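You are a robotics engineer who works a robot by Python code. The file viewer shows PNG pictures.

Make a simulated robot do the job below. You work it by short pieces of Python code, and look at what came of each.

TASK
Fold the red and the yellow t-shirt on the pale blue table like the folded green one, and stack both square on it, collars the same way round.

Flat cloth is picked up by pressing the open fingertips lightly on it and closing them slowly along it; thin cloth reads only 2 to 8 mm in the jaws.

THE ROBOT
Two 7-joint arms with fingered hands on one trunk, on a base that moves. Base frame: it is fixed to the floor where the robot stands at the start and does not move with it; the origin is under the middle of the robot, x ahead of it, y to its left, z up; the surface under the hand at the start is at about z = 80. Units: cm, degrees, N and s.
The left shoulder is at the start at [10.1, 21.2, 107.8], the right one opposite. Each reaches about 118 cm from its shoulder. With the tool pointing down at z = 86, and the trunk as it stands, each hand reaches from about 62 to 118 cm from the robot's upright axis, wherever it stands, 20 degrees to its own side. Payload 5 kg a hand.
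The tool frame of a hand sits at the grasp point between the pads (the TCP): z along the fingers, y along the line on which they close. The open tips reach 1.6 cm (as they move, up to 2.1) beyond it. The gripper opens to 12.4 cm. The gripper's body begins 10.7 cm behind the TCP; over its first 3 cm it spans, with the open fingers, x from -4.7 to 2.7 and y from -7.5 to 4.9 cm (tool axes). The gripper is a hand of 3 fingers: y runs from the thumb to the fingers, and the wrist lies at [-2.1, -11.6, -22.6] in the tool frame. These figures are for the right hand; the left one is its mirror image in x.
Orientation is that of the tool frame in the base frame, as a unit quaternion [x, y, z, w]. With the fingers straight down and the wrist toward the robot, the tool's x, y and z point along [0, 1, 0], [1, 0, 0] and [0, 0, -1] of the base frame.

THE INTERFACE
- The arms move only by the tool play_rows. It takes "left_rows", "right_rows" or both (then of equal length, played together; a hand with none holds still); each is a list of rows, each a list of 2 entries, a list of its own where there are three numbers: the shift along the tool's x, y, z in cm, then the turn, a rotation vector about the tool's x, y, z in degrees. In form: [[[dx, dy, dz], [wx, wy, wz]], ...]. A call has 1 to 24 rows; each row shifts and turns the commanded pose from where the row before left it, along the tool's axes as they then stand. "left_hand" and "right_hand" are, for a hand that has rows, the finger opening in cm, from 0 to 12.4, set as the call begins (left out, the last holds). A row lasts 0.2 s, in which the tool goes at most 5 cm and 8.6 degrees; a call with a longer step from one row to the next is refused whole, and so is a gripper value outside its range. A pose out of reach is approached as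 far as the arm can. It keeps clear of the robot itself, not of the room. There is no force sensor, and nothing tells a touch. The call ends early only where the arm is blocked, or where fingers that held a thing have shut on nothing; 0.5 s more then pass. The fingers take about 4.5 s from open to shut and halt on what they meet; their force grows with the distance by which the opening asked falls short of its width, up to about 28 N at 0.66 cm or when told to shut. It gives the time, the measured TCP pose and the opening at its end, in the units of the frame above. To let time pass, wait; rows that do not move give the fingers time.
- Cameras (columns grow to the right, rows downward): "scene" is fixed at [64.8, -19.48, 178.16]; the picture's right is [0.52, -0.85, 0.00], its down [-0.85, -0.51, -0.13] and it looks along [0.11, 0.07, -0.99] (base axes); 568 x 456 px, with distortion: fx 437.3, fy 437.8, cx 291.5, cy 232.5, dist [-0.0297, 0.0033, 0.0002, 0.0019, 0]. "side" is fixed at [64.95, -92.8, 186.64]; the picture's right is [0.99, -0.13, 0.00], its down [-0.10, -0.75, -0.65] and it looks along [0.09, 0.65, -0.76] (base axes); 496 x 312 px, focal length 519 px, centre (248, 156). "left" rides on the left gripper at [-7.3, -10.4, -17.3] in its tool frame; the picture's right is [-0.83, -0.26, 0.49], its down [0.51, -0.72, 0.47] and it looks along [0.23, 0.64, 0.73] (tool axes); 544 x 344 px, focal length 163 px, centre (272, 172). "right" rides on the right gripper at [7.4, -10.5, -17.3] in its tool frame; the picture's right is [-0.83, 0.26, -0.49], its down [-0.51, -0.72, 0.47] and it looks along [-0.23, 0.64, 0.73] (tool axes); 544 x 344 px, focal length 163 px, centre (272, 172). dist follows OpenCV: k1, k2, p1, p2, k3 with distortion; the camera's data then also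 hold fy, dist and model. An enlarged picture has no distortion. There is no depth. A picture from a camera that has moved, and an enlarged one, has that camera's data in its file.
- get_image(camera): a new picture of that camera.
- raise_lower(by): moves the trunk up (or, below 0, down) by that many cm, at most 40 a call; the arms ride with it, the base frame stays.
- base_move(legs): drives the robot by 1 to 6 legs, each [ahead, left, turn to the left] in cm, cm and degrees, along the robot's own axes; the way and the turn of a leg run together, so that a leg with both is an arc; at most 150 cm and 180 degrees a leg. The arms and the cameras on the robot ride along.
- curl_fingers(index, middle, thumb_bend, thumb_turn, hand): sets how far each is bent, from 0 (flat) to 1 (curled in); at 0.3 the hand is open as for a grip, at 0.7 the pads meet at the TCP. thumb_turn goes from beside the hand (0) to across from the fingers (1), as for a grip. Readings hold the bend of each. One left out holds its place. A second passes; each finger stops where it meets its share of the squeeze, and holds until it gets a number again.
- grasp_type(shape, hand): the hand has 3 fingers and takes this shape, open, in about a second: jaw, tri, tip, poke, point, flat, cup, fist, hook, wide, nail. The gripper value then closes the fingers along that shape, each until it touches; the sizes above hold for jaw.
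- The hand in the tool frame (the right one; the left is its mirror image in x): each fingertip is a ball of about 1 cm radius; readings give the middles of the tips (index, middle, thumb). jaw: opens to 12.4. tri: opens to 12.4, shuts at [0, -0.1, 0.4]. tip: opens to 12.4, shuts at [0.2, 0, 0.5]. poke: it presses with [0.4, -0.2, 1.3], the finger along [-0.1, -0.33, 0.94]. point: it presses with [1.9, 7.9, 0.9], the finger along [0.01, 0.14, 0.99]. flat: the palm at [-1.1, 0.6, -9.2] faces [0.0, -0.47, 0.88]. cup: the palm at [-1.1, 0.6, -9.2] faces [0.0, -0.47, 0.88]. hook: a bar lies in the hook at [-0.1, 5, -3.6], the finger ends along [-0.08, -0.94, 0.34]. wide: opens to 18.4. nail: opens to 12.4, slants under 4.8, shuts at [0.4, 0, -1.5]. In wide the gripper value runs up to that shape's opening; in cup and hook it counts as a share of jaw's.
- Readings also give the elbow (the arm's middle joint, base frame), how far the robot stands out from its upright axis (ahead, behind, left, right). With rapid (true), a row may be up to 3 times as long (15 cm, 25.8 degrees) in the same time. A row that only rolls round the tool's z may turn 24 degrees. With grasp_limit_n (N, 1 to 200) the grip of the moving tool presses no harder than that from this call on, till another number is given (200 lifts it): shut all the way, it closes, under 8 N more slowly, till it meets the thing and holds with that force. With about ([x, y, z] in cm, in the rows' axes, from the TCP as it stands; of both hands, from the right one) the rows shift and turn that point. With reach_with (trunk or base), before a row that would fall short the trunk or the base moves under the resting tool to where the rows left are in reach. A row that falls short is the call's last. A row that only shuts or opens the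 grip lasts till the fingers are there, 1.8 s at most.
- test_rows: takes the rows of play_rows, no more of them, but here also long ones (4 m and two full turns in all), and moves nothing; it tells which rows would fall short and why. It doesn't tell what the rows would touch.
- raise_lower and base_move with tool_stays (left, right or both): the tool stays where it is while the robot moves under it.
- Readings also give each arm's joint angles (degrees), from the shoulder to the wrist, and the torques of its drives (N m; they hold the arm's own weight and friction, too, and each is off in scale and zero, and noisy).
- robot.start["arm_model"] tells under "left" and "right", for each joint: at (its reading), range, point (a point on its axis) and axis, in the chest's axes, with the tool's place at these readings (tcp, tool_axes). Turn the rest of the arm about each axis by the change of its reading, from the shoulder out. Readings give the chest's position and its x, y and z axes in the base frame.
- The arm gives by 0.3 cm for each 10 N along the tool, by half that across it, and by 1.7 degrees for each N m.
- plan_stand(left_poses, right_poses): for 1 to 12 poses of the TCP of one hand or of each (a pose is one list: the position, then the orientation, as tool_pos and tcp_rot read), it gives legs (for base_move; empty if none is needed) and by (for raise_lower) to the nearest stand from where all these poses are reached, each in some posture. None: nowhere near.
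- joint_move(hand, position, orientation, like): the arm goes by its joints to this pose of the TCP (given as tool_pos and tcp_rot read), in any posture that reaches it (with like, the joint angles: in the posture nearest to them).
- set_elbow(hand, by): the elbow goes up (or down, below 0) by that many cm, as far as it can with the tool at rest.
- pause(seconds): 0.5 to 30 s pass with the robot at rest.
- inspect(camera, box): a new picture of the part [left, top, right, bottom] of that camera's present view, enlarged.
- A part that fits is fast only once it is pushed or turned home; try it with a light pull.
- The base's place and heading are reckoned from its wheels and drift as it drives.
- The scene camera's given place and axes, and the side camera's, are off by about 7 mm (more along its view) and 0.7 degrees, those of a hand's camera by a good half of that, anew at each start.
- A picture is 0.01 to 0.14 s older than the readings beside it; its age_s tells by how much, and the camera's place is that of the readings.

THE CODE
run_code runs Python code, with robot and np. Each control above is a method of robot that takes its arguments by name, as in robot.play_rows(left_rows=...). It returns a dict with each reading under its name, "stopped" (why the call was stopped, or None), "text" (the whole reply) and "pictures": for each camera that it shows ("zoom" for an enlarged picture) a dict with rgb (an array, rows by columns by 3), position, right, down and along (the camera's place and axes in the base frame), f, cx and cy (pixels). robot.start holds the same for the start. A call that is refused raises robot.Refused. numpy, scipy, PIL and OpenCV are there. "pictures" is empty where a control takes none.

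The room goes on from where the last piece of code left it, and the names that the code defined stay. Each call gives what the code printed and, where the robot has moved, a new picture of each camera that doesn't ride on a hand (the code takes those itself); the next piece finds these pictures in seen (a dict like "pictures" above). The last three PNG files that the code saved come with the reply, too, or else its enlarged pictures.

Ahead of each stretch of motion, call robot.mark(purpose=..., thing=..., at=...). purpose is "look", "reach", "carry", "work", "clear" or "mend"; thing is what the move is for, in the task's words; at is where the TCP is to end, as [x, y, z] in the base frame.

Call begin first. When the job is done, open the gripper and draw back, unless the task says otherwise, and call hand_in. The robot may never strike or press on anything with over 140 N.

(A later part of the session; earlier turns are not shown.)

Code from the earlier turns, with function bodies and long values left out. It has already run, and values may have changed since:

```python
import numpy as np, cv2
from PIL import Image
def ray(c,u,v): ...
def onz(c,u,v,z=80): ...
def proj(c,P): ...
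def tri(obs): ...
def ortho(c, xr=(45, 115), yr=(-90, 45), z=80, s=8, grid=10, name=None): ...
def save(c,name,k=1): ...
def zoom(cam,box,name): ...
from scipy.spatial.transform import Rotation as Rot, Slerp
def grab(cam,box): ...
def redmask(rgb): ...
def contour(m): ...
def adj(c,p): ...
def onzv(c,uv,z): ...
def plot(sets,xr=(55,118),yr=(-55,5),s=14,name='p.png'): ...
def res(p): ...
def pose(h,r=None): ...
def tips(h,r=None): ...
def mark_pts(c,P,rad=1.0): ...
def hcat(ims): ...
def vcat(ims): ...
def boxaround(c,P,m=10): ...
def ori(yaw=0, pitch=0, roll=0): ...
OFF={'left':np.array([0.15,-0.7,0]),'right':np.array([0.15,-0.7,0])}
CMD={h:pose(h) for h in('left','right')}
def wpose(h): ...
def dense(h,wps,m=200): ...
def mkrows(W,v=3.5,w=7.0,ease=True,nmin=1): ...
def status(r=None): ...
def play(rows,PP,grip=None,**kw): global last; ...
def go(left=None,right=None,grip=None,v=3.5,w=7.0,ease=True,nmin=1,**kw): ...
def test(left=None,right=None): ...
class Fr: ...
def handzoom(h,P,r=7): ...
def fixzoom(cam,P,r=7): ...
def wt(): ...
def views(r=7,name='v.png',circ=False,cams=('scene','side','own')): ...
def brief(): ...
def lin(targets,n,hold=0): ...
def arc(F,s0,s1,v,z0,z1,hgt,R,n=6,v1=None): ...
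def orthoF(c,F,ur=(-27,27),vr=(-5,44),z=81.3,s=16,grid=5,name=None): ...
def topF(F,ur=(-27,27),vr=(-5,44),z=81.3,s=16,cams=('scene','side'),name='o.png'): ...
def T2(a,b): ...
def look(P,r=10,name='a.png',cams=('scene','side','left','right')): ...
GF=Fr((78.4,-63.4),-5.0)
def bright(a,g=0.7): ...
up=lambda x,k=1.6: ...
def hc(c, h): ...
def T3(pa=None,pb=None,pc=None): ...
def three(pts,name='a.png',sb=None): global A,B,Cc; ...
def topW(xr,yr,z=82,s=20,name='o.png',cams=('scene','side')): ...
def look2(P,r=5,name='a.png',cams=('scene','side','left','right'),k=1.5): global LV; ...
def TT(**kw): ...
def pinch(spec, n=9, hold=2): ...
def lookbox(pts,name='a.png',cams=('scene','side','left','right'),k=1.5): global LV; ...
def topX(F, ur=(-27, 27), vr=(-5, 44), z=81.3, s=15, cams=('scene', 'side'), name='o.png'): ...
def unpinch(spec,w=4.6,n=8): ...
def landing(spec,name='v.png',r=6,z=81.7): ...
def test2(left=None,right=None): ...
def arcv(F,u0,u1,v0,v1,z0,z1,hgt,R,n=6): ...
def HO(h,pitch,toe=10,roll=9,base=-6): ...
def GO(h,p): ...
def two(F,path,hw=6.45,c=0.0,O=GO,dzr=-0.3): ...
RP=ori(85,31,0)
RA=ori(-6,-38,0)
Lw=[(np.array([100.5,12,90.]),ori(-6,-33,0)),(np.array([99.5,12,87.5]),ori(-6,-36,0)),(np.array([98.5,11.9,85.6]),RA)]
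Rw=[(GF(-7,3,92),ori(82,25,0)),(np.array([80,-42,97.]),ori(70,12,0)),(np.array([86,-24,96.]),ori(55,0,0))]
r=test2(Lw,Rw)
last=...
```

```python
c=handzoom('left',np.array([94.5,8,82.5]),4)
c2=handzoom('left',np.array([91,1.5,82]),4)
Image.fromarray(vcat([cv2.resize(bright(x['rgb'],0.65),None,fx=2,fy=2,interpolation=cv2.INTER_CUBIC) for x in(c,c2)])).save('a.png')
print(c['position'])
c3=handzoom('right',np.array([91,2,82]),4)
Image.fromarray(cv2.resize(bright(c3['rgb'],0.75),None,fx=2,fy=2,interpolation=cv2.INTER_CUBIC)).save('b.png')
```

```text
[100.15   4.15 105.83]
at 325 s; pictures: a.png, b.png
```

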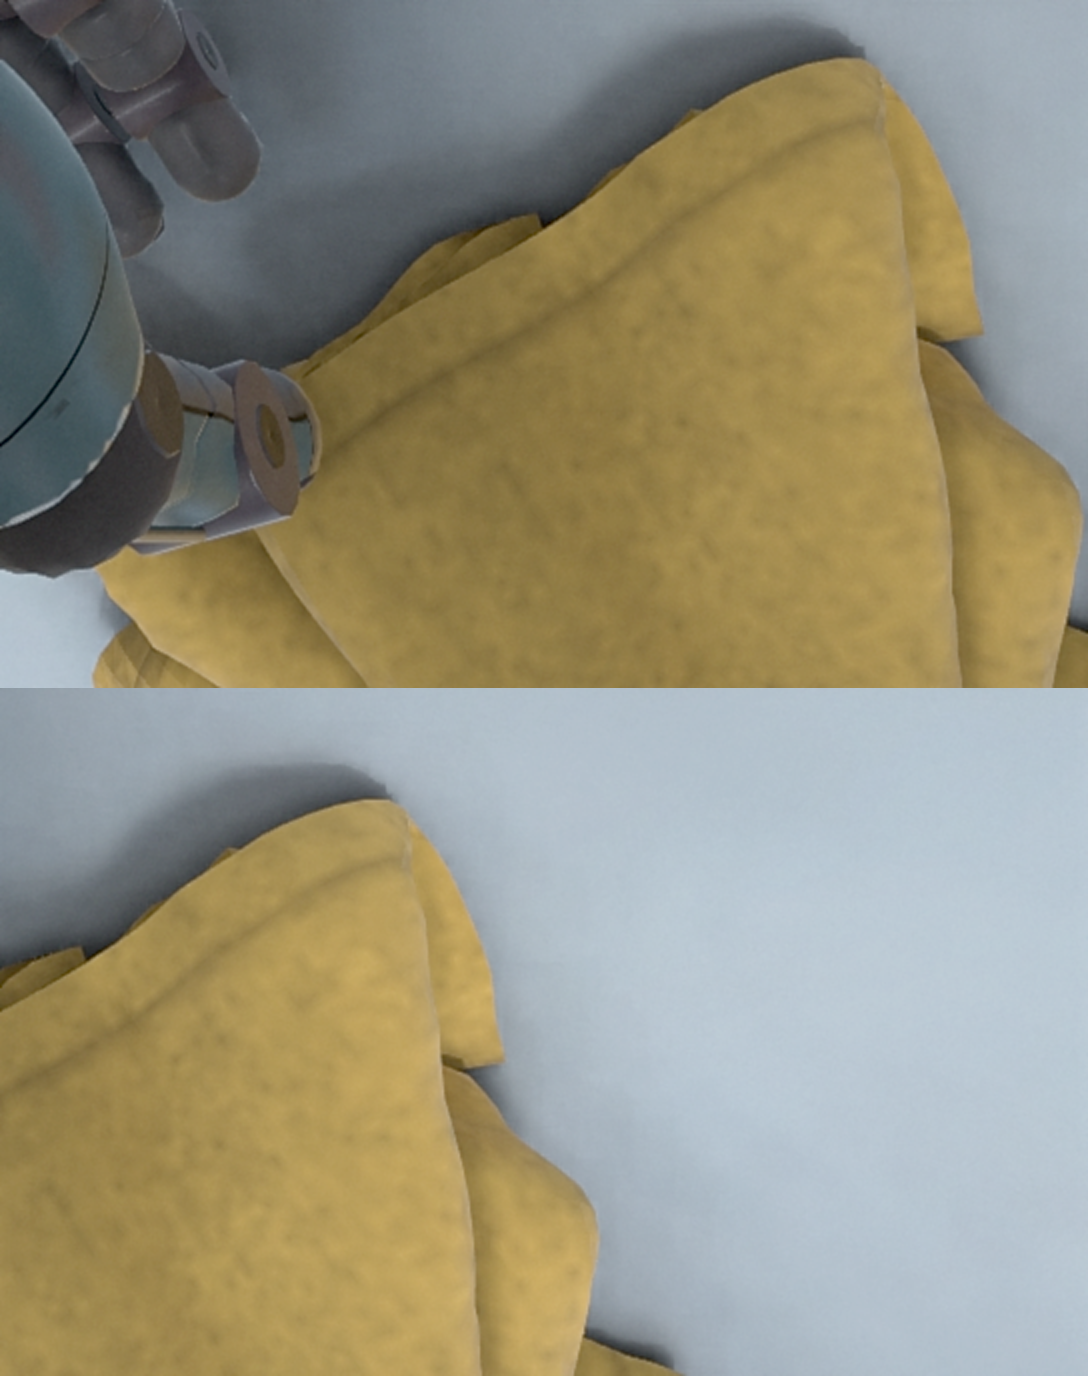

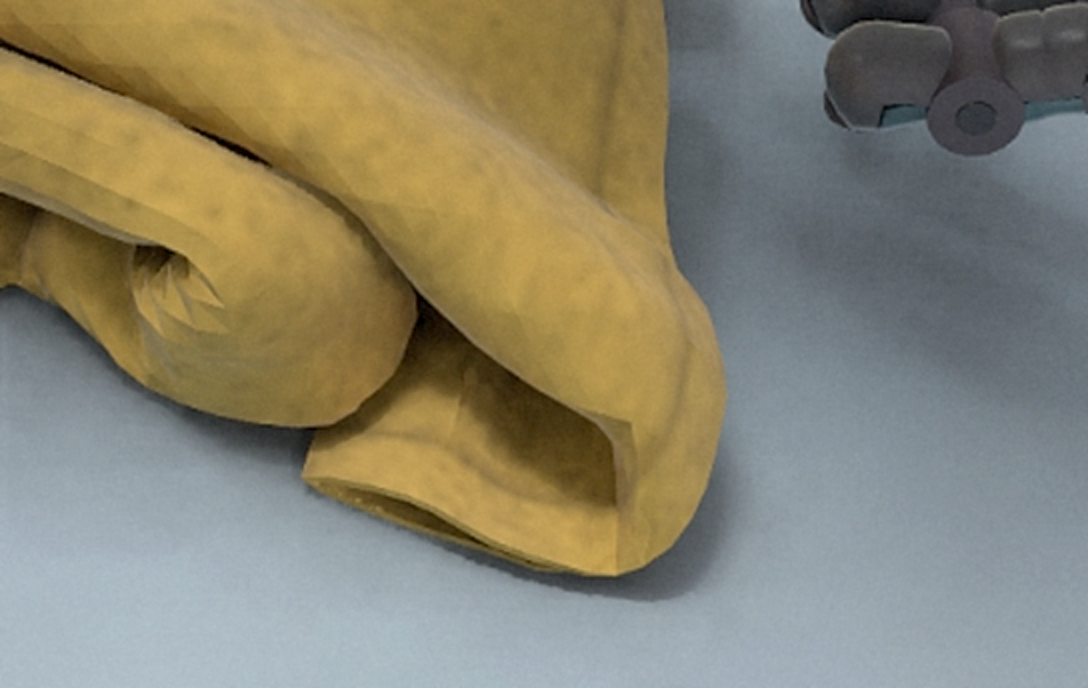

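```python
cA=c
go(left=[(np.array([99.0,8.4,84.6]),RA)],v=2)
cB=handzoom('left',np.array([94.5,8,82.5]),4)
Image.fromarray(vcat([cv2.resize(bright(x['rgb'],0.6),None,fx=2,fy=2,interpolation=cv2.INTER_CUBIC) for x in(cA,cB)])).save('a.png');status()
```

```text
left world [98.86  8.42 84.85] err [-0.14  0.02  0.25] 0.7deg grip 3.64 q [110.1, 33.9, -89.3, 37.9, 88.2, -83.0, -1.1] elb [60.7, 9.0, 116.01]
    tips [[100.55, 7.45, 82.77], [100.87, 9.86, 82.78], [96.38, 8.61, 86.38]] tau [50.67, 3.84, 8.14, -0.77, 0.27, -0.17, 0.17]
right world [ 86.06 -23.98  96.1 ] err [0.06 0.02 0.1 ] 0.2deg grip 11.92 q [155.6, 4.9, -147.1, 97.6, -26.4, 7.7, 160.3] elb [58.8, -59.1, 148.5]
    tips [[89.21, -17.88, 95.58], [91.36, -18.96, 95.61], [81.94, -29.88, 95.91]] tau [45.71, 6.86, 9.09, -10.06, -0.21, -1.42, 0.2]
at 327 s; pictures: scene, side, a.png
```

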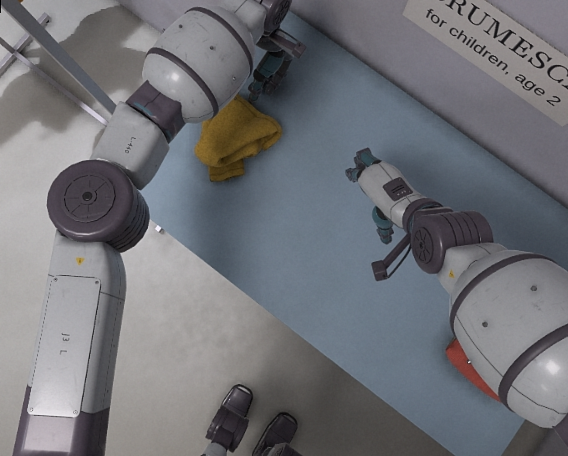

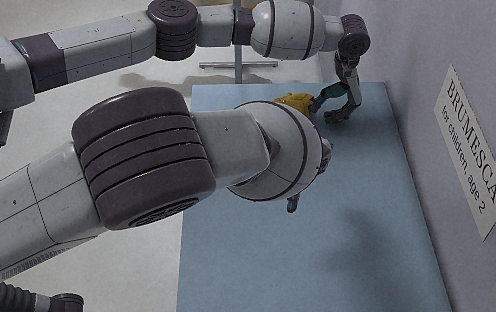

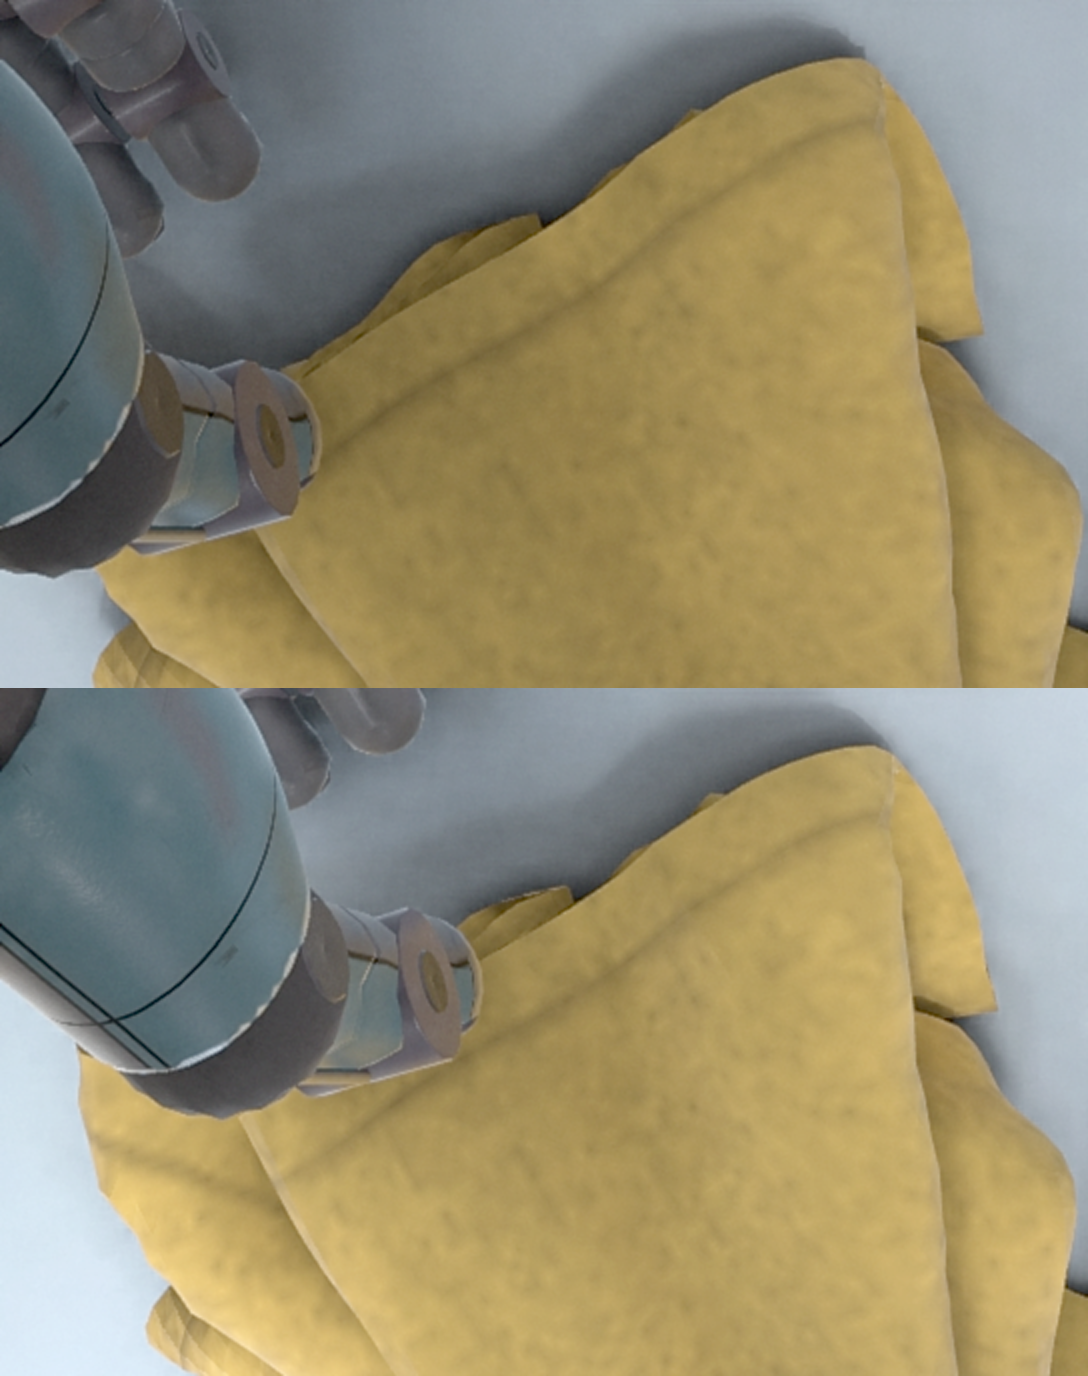

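```python
for nm,(a,b) in dict(C=((537,215),(567,887)),B=((983,333),(997,1012)),W=((695,110),(712,792)),D=((884,85),(896,768))).items():
    P,e=tri([(cA,a[0]/2,a[1]/2),(cB,b[0]/2,(b[1]-688)/2)]);print(nm,np.round(P,1),e)
for z in(81.2,82,83,84): print(z,np.round(onz(cB,567/2,199/2,z),1),np.round(onz(cA,435/2,243/2,z),1), 'top edge',np.round(onz(cB,578/2,215/2,z),1),np.round(onz(cB,485/2,270/2,z),1))
print('B',onz(cB,997/2,324/2,81.2))
```

```text
C [95.6  6.9 80.4] [array([0. , 0.1]), array([-0.1, -0. ])]
B [88.9  1.4 80.1] [array([0.5, 0.5]), array([-0.6, -0.5])]
W [95.7  3.2 81.2] [array([-0.2, -0.1]), array([0.1, 0.2])]
D [94.   0.1 80.4] [array([-0.3, -0.2]), array([0.1, 0.2])]
81.2 [95.7  6.7 81.2] [96.4  8.8 81.2] top edge [95.3  6.7 81.2] [95.4  9.  81.2]
82 [95.9  6.5 82. ] [96.5  8.7 82. ] top edge [95.5  6.5 82. ] [95.6  8.8 82. ]
83 [96.1  6.2 83. ] [96.7  8.5 83. ] top edge [95.7  6.3 83. ] [95.8  8.4 83. ]
84 [96.3  6.  84. ] [96.8  8.3 84. ] top edge [96.  6. 84.] [96.  8. 84.]
B [89.3712088   1.35612525 81.2       ]
at 327 s; pictures: none, as the robot has not moved
```

```python
R13=ori(-6,-14,0)
go(left=[(np.array([101.3,8.1,84.6]),ori(-6,-25,0)),(np.array([101.1,8.1,83.1]),R13),(np.array([98,8.3,83.1]),R13),(np.array([94.7,8.5,83.1]),R13)],grip={'left':4.4},v=1.8,w=6);status()
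look2(np.array([94,8,83]),r=6,name='a.png')
```

```text
left world [94.57  8.52 83.33] err [-0.13  0.02  0.23] 0.7deg grip 4.36 q [105.9, 56.7, -87.8, 78.2, 76.8, -58.5, 19.0] elb [48.19, 23.52, 115.72]
    tips [[97.33, 7.44, 82.08], [97.71, 9.83, 82.12], [91.31, 8.85, 83.8]] tau [40.93, 5.99, 15.63, 0.24, 0.2, 0.46, 0.19]
right world [ 86.03 -23.98  96.12] err [0.03 0.02 0.12] 0.2deg grip 11.92 q [155.7, 4.9, -147.1, 97.7, -26.4, 7.8, 160.3] elb [58.81, -59.2, 148.51]
    tips [[89.18, -17.88, 95.6], [91.33, -18.96, 95.63], [81.91, -29.88, 95.93]] tau [45.59, 7.19, 9.18, -9.67, -0.2, -1.53, 0.3]
at 329 s; pictures: scene, side, a.png
```

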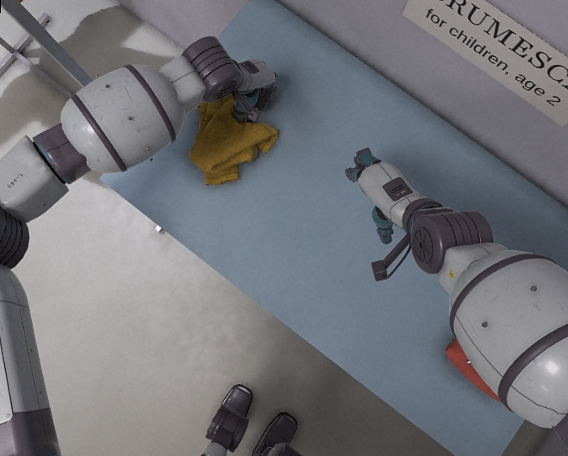

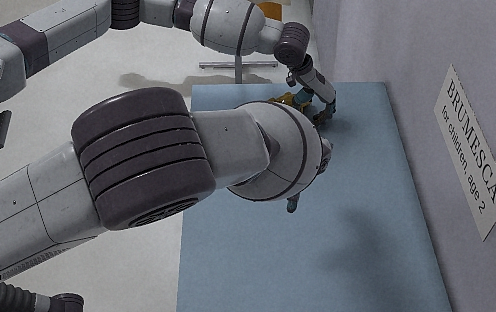

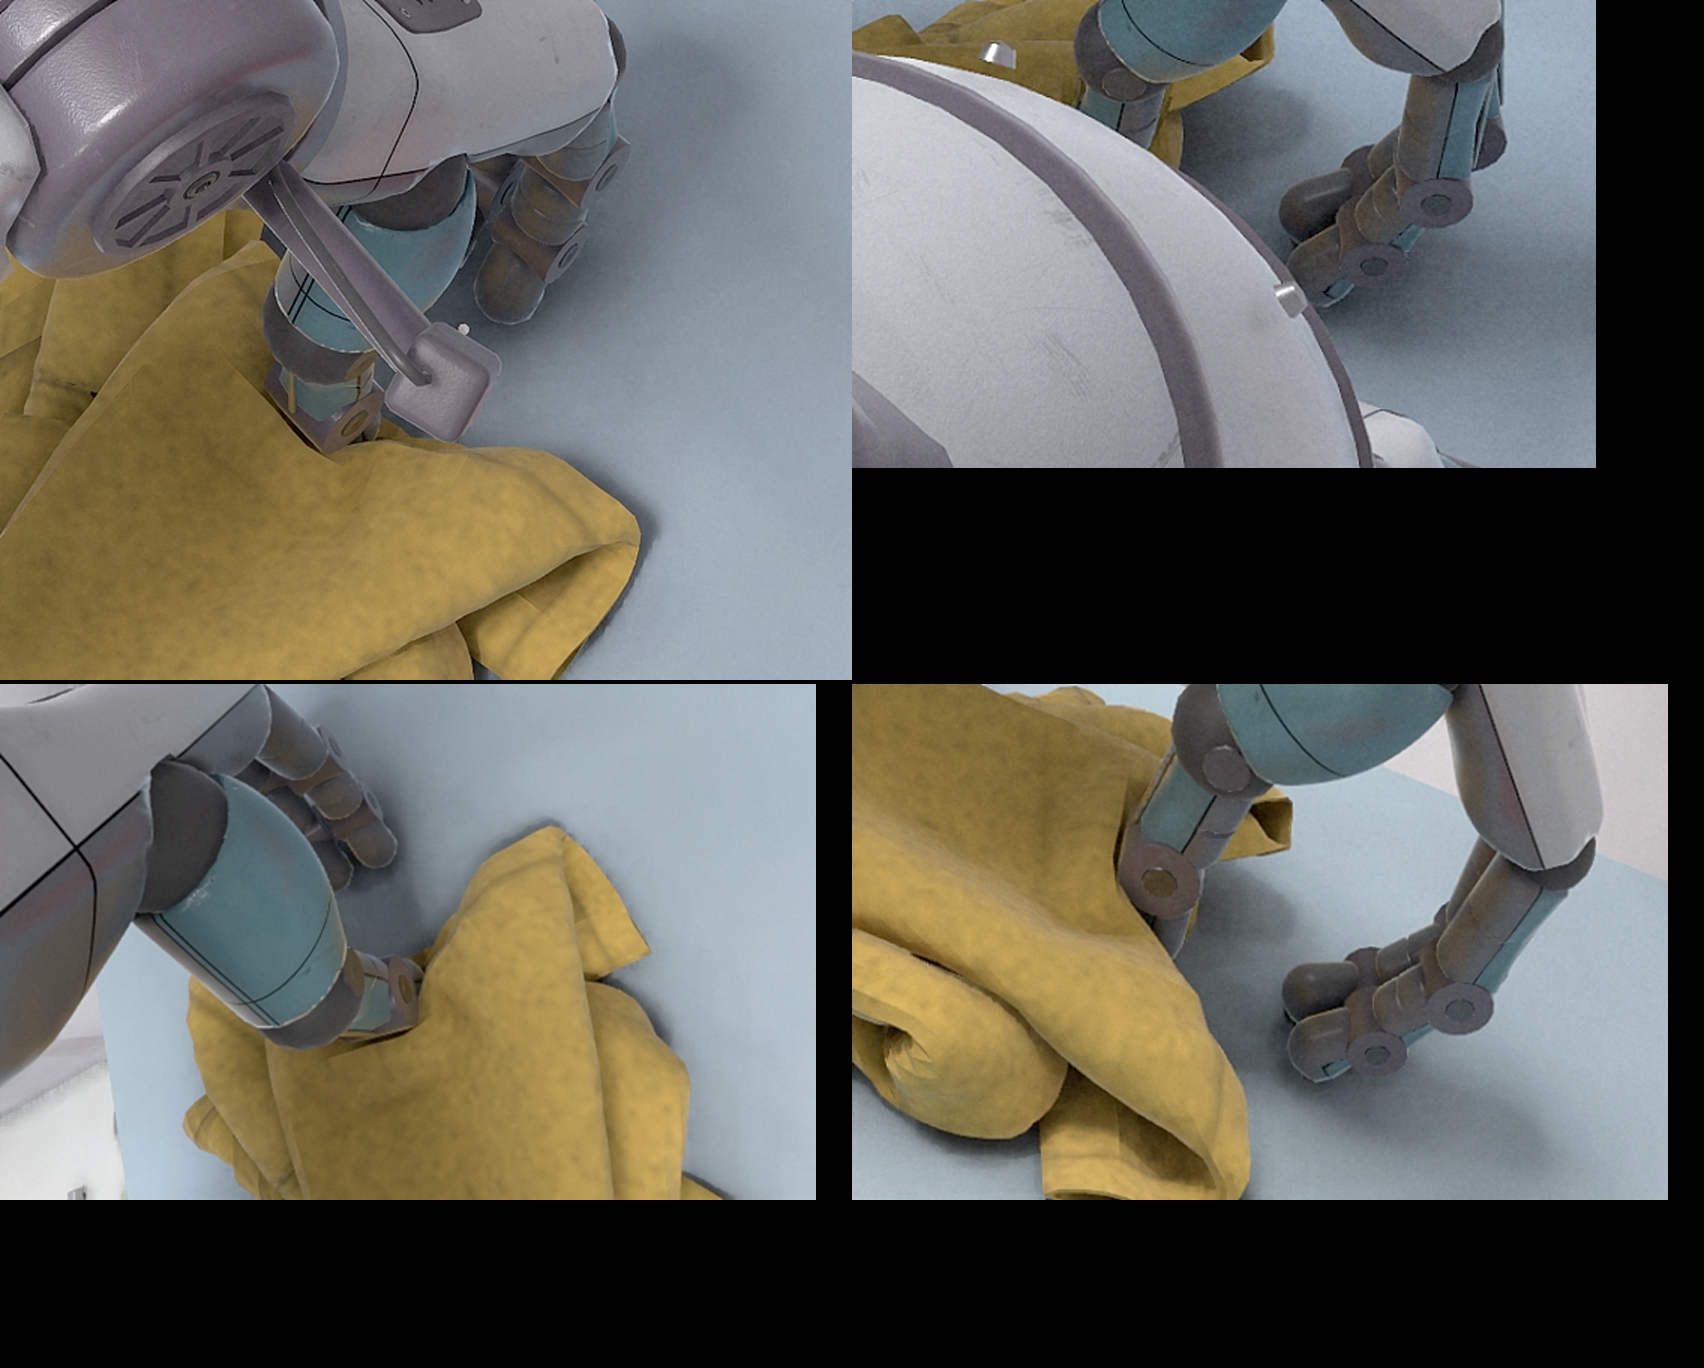

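```python
robot.mark(purpose="mend",thing="yellow t-shirt, hem corner",at=[98.5,10.5,85.5])
go(left=[(np.array([97.5,8.8,83.8]),ori(-6,-20,0)),(np.array([99,10.5,85.6]),ori(-6,-36,0))],v=2,w=6);status()
look2(np.array([92,8,83]),r=7,name='a.png')
```

```text
left world [98.88 10.59 85.88] err [-0.12  0.09  0.28] 0.2deg grip 4.36 q [110.4, 36.0, -88.5, 38.9, 88.3, -81.9, -2.6] elb [59.9, 10.5, 116.49]
    tips [[100.96, 9.58, 83.65], [101.34, 11.97, 83.63], [96.04, 10.87, 87.55]] tau [50.9, 4.93, 8.6, -0.01, 0.47, -0.17, 0.27]
right world [ 86.   -23.94  96.14] err [-0.    0.06  0.14] 0.2deg grip 11.92 q [155.5, 4.9, -147.2, 97.6, -26.4, 7.7, 160.3] elb [58.89, -59.1, 148.49]
    tips [[89.21, -17.84, 95.56], [91.3, -18.92, 95.65], [81.88, -29.84, 95.95]] tau [46.12, 6.84, 9.2, -10.16, -0.16, -1.48, 0.16]
at 331 s; pictures: scene, side, a.png
```

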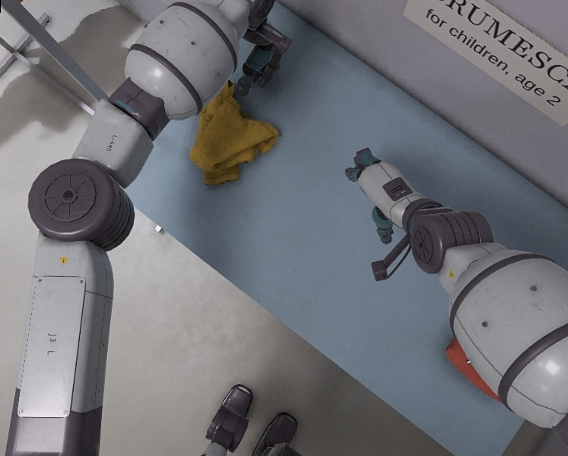

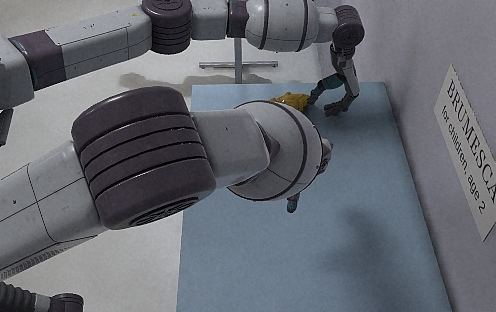

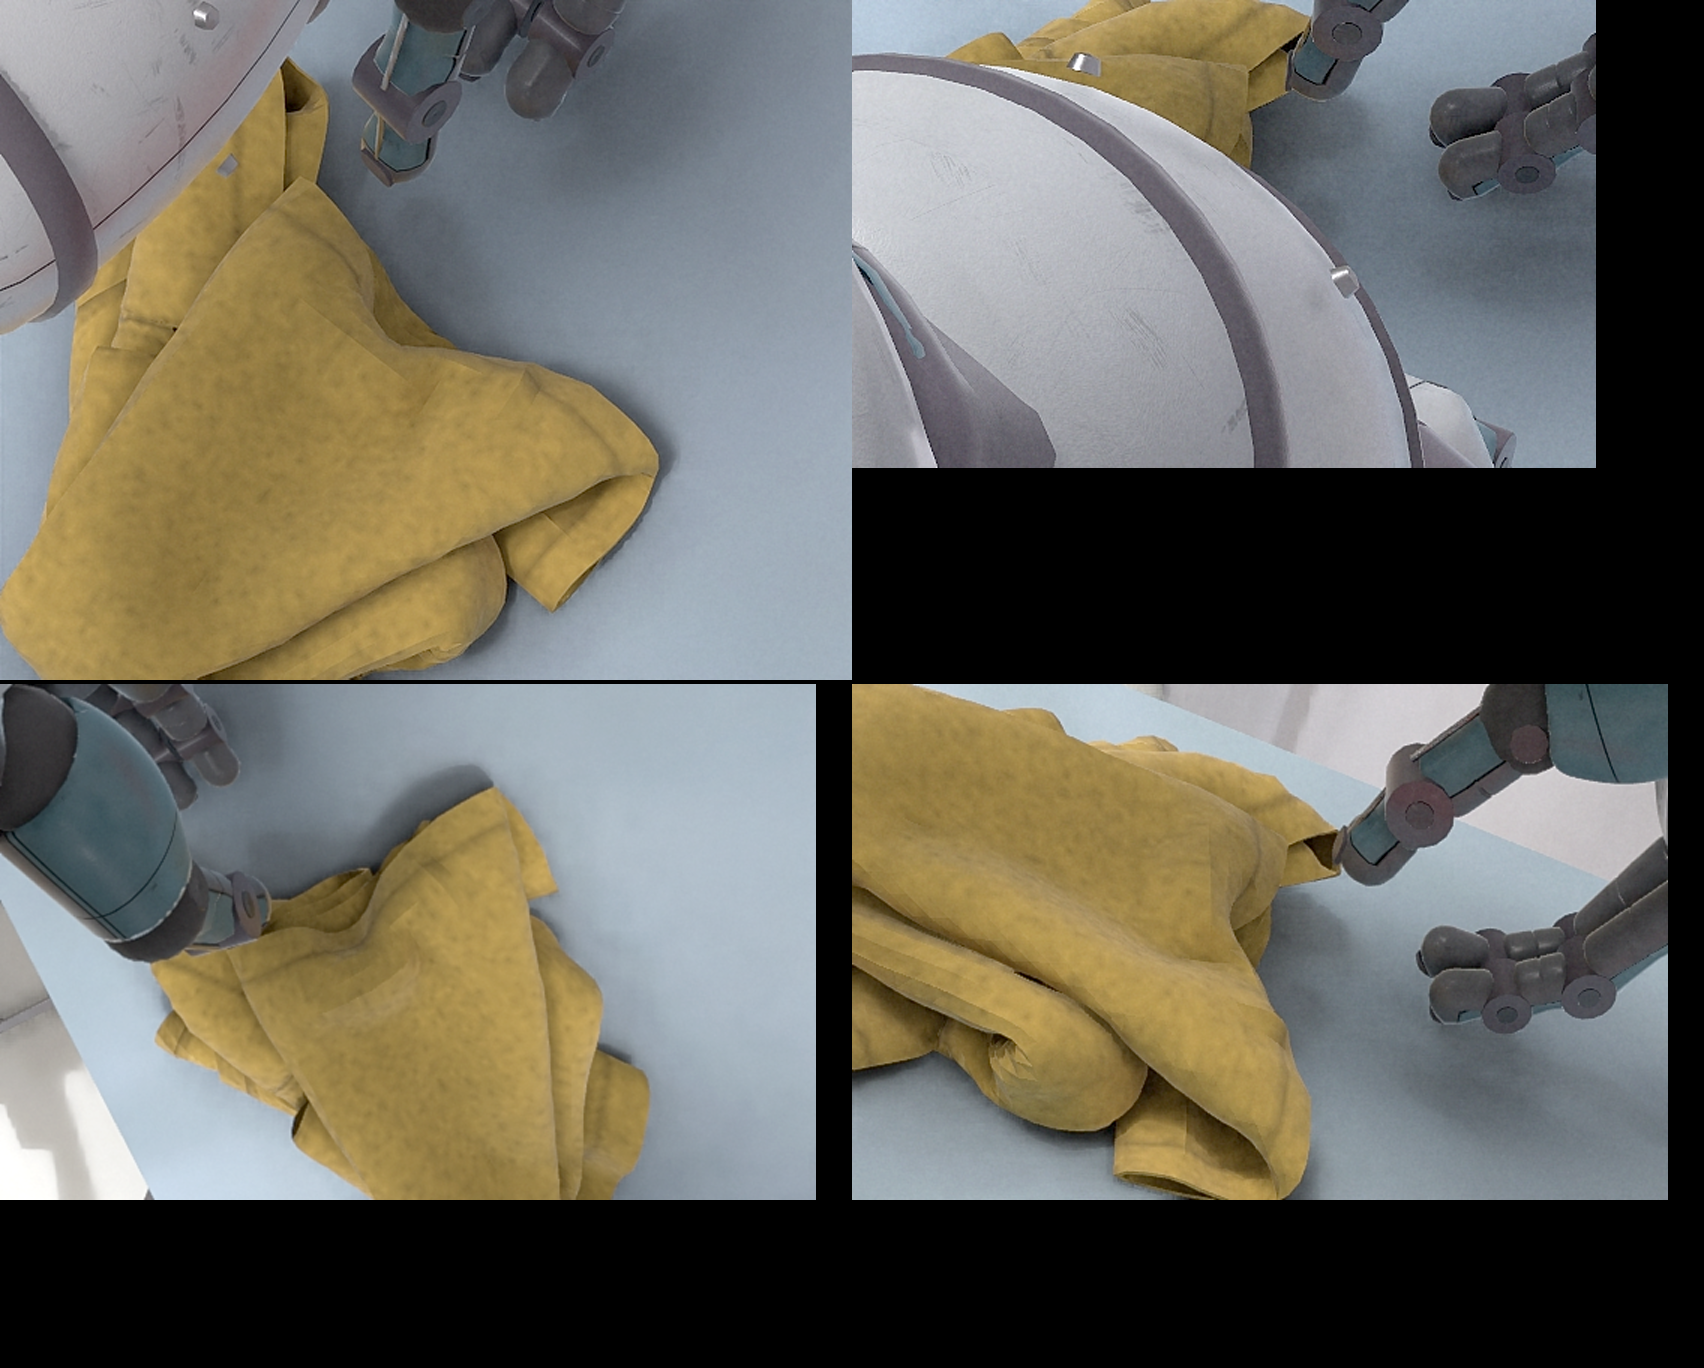

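```python
topW((80,100),(-8,12),z=81.2,s=40,cams=('scene',),name='o.png')
V=look2(np.array([89.5,0.5,82]),r=4.5,name='a.png',cams=('scene','side','left','right'))
```

```text
at 331 s; pictures: o.png, a.png
```

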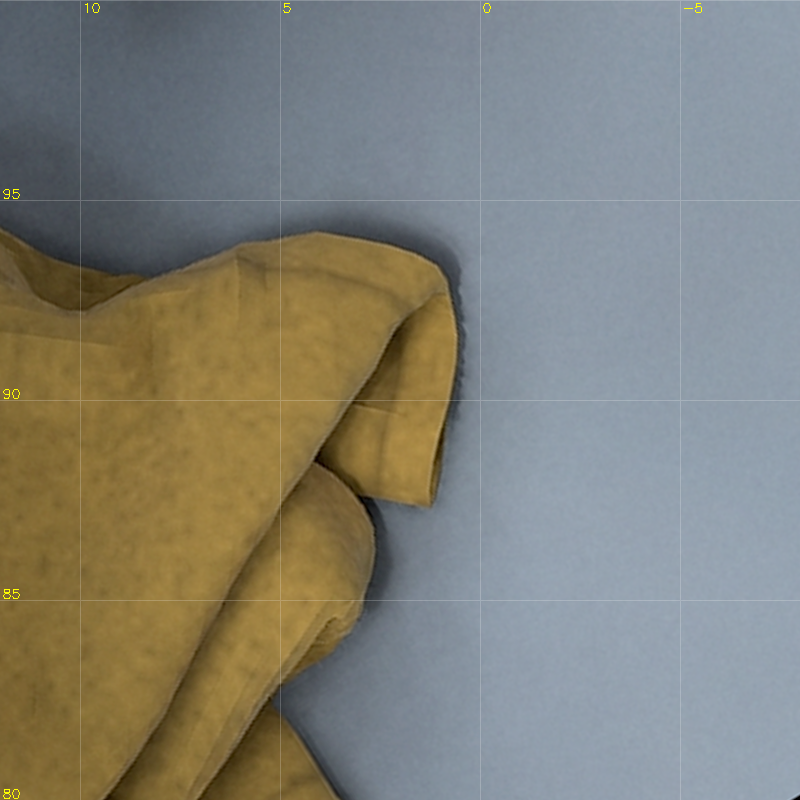

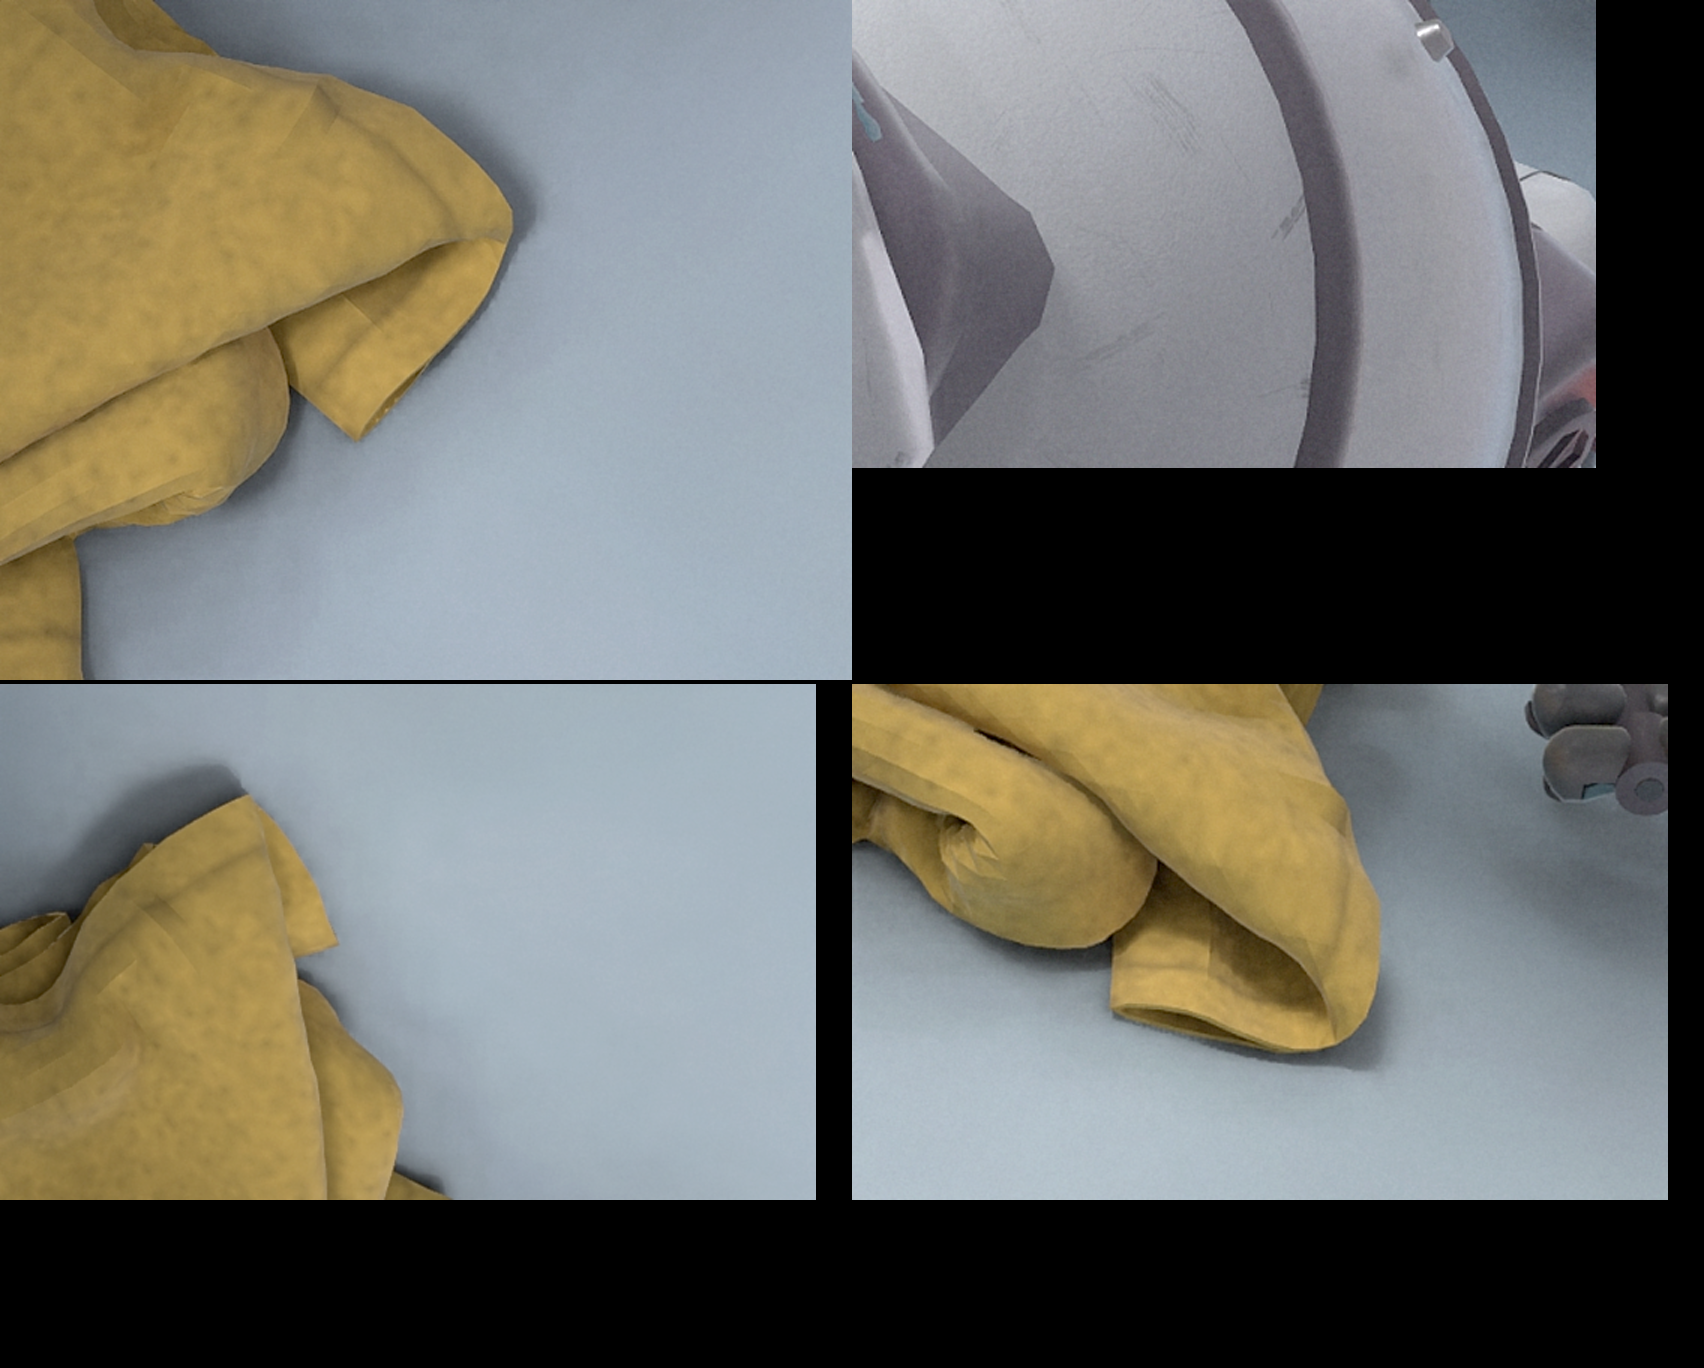

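```python
RB=ori(2,0,0)
Lw=[(np.array([99,14,97.]),ori(-10,-25,0)),(np.array([96,17,105.]),ori(-15,-10,0)),(np.array([95,18,107.]),ori(-15,-5,0))]
Rw=[(np.array([87,-16,96.]),ori(35,0,0)),(np.array([88.5,-5,93.]),ori(12,0,0)),(np.array([88.95,1.2,87.]),RB)]
r=test2(Lw+[Lw[-1]],Rw+[(np.array([89,1.5,81.7]),RB)])
```

```text
right hand would fall short: row 1, 2, 3, 4 (row 1: joint 3, 7 at its end (1 is at the shoulder); short by 6.2 cm and 16.0 degrees; another posture of the arm reaches the last pose; with reach_with the robot looks for a place from which the rows are in reach)
left fingertips at the last pose, as now bent (base frame): [[98.4, 15.6, 106.5], [99.1, 17.9, 106.5], [92.5, 18.0, 107.3]]
right fingertips at the last pose, as now bent (base frame): [[96.0, 2.0, 81.2], [96.3, -0.4, 81.2], [81.9, 0.6, 81.6]]
at 331 s; pictures: scene, side
```

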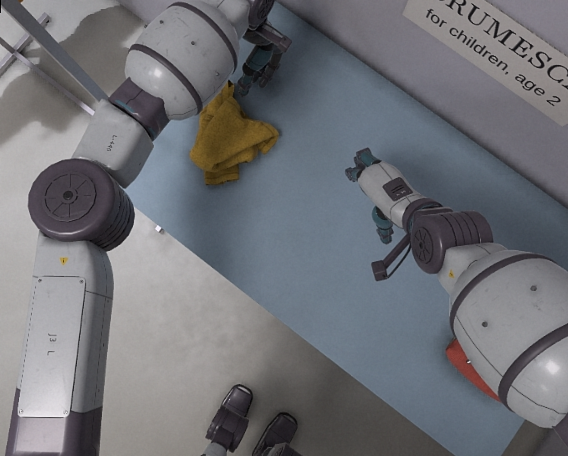

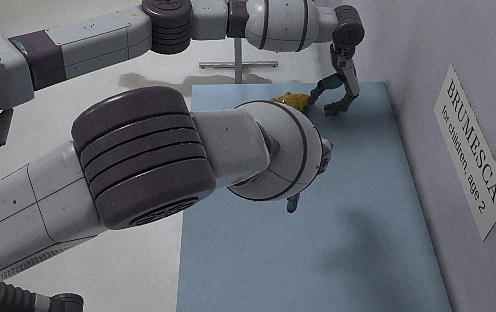

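```python
from scipy.optimize import least_squares
def fk(h,q):
    M=robot.start['arm_model'][h];P=np.array(M['point'],float);A=np.array(M['axis'],float);d=np.radians(np.array(q)-M['at'])
    R=np.eye(3);t=np.zeros(3);pts=[]
    for i in range(7):
        pts.append(R@P[i]+t)
        Ri=Rot.from_rotvec(A[i]*d[i]).as_matrix();t=t+R@(P[i]-Ri@P[i]);R=R@Ri
    C=np.array(last['chest axes']).T;c=np.array(last['chest position'])
    return C@(R@np.array(M['tcp'])+t)+c,C@R@np.array(M['tool_axes']).T,np.array([C@p+c for p in pts])
def ik(h,p,Ro,q0,w=0.02):
    def f(q):
        a,R,_=fk(h,q);return np.r_[a-p,20*Rot.from_matrix(Ro.as_matrix().T@R).as_rotvec(),w*(q-q0)]
    rg=np.array(robot.start['arm_model'][h]['range']);return least_squares(f,q0,bounds=(rg[:,0],rg[:,1])).x
q=np.array(last['right_joint angles']);print(fk('right',q)[0],last['right_tool_pos'])
tgt=np.array([88.5,-4,94.])+OFF['right']
qt=ik('right',tgt,ori(8,0,0),np.array([110,8,-82,85,70,-75,55.]));print(qt.round())
for s in np.linspace(0,1,9):
    a,R,pts=fk('right',q+(qt-q)*s);print(round(s,2),a.round(1),'z',R[:,2].round(2),'elb',pts[3].round(),'wr',pts[5].round())
```

```text
[ 86.14096145 -24.6213523   96.1199792 ] [86.1, -24.54, 96.14]
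[113.  -3. -89.  78.  49. -79.  76.]
0.0 [ 86.1 -24.6  96.1] z [ 0. -0. -1.] elb [ 59. -59. 149.] wr [ 81. -35. 119.]
0.12 [ 87.2 -14.5  97.7] z [ 0.1   0.21 -0.97] elb [ 61. -58. 145.] wr [ 80. -30. 117.]
0.25 [ 88.8  -6.8 100.2] z [ 0.21  0.36 -0.91] elb [ 63. -57. 141.] wr [ 79. -25. 116.]
0.38 [ 90.7  -1.9 102.5] z [ 0.32  0.44 -0.84] elb [ 64. -56. 137.] wr [ 78. -20. 115.]
0.5 [ 92.8   0.5 103.7] z [ 0.4   0.43 -0.8 ] elb [ 65. -55. 133.] wr [ 77. -16. 115.]
0.62 [ 94.3   0.7 103.3] z [ 0.44  0.36 -0.82] elb [ 66. -54. 129.] wr [ 77. -13. 115.]
0.75 [ 94.4  -0.6 101. ] z [ 0.39  0.24 -0.89] elb [ 67. -53. 125.] wr [ 76. -11. 116.]
0.88 [92.6 -2.5 97.6] z [ 0.24  0.12 -0.96] elb [ 67. -52. 121.] wr [ 77.  -9. 116.]
1.0 [88.6 -4.6 94. ] z [-0. -0. -1.] elb [ 66. -51. 117.] wr [ 77.  -8. 117.]
at 331 s; pictures: none, as the robot has not moved
```

```python
robot.mark(purpose="reach",thing="yellow t-shirt, right hem corner",at=[89,1.4,81.7])
go(left=[(np.array([99,13,95.]),ori(-10,-25,0)),(np.array([96,17,104.]),ori(-15,-8,0))],v=4)
last=robot.joint_move(hand='right',position=list(map(float,tgt)),orientation=list(map(float,ori(8,0,0).as_quat())),like=list(map(float,qt)));print(last['stopped'])
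CMD['right']=(tgt.copy(),ori(8,0,0));status()
go(right=[(np.array([88.9,-0.5,91.]),ori(4,0,0)),(np.array([88.95,1.3,87.5]),RB)],grip={'right':3.9},v=1.0);status()
landing(['right'],r=5)
```

```text
None
left world [ 95.84  16.94 104.37] err [-0.16 -0.06  0.37] 0.4deg grip 4.36 q [118.8, 61.4, -82.5, 72.9, 89.1, -68.7, -3.3] elb [45.6, 25.8, 122.71]
    tips [[98.51, 15.42, 103.42], [99.24, 17.72, 103.46], [92.64, 17.78, 104.51]] tau [39.46, 0.55, 15.36, 0.16, 0.46, 0.81, 0.26]
right world [88.49 -4.   94.01] err [-0.01  0.    0.01] 0.2deg grip 11.92 q [114.2, -2.7, -91.4, 77.9, 50.1, -77.5, 76.8] elb [66.37, -51.3, 118.39]
    tips [[95.14, -2.16, 93.44], [95.77, -4.43, 93.53], [81.36, -5.03, 93.81]] tau [49.24, -0.07, 16.68, 0.07, -1.66, -0.01, 0.28]
left world [ 95.86  16.93 104.33] err [-0.14 -0.07  0.33] 0.4deg grip 4.36 q [118.9, 61.4, -82.5, 72.9, 89.1, -68.7, -3.2] elb [45.6, 25.8, 122.71]
    tips [[98.52, 15.41, 103.38], [99.27, 17.7, 103.42], [92.67, 17.77, 104.47]] tau [39.53, 0.35, 15.59, -0.04, 0.52, 0.76, 0.2]
right world [88.96  1.35 87.5 ] err [0.01 0.05 0.  ] 0.2deg grip 4.16 q [109.9, -11.7, -94.1, 65.6, 46.5, -76.8, 81.7] elb [64.51, -43.91, 114.79]
    tips [[91.83, 2.23, 87.03], [91.89, -0.07, 87.0], [85.56, 1.25, 87.06]] tau [48.3, -1.93, 14.99, 1.06, -1.71, -0.06, 0.2]
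at 339 s; pictures: scene, side, v.png
```

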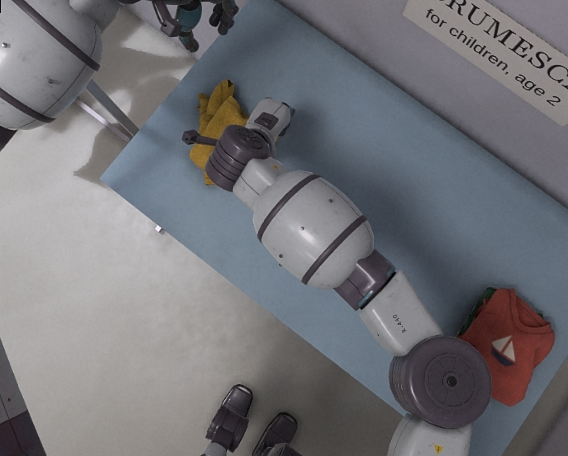

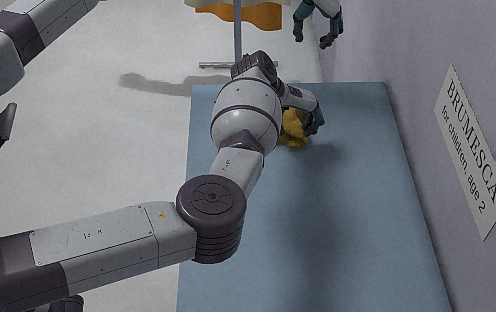

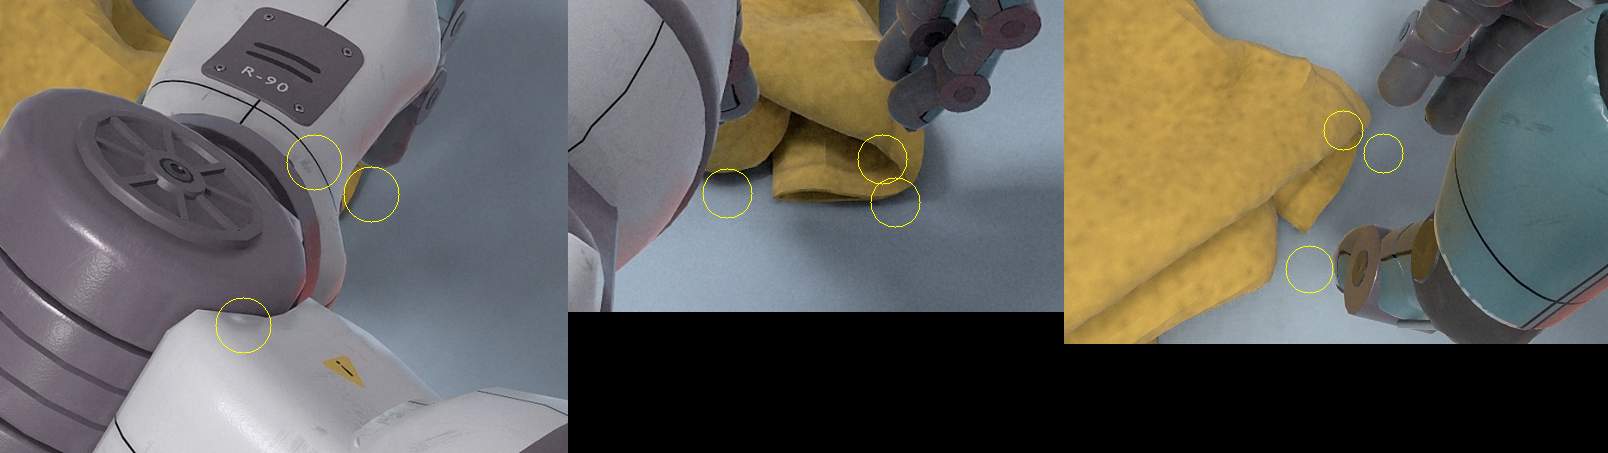

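```python
go(right=[(np.array([89.0,1.8,84.5]),RB),(np.array([89.05,2.05,81.8]),RB)],v=2);brief()
look2(np.array([89,2,82]),r=5,cams=('side','right'),name='a.png')
pinch({'right':(1.75,0)},n=9)
look2(np.array([90,2,82]),r=5,cams=('side','right'),name='b.png')
```

```text
l z 104.00 err [-0.22 -0.17  0.42] rot [ 0.2  0.4 -0.2] g 4.36 [[-0.79, 3.07, 0.52], [1.62, 3.19, 0.47], [-0.01, -3.29, 0.33]] [39.3, 0.47, 15.52, 0.24, 0.41, 0.8, 0.28]
r z 81.80 err [0.   0.   0.33] rot [-0.4  0.2  0.1] g 3.92 [[0.78, 2.9, 0.46], [-1.52, 2.88, 0.49], [-0.01, -3.06, 0.39]] [40.64, -4.95, 11.96, 2.53, -0.38, -0.13, 0.05]
l z 104.00 err [-0.19 -0.1   0.38] rot [ 0.2  0.2 -0.2] g 4.36 [[-0.79, 3.07, 0.52], [1.62, 3.19, 0.47], [-0.01, -3.29, 0.33]] [39.84, 0.64, 15.51, -0.07, 0.49, 0.78, 0.25]
r z 81.80 err [-0.05  0.07  0.27] rot [-0.1  0.2  0.1] g 0.0 [[0.79, 0.36, 0.5], [-1.54, 0.14, 0.43], [-0.23, -0.57, 0.38]] [41.73, -5.23, 11.02, 3.27, -0.68, -0.14, 0.11]
at 344 s; pictures: scene, side, a.png, b.png
```

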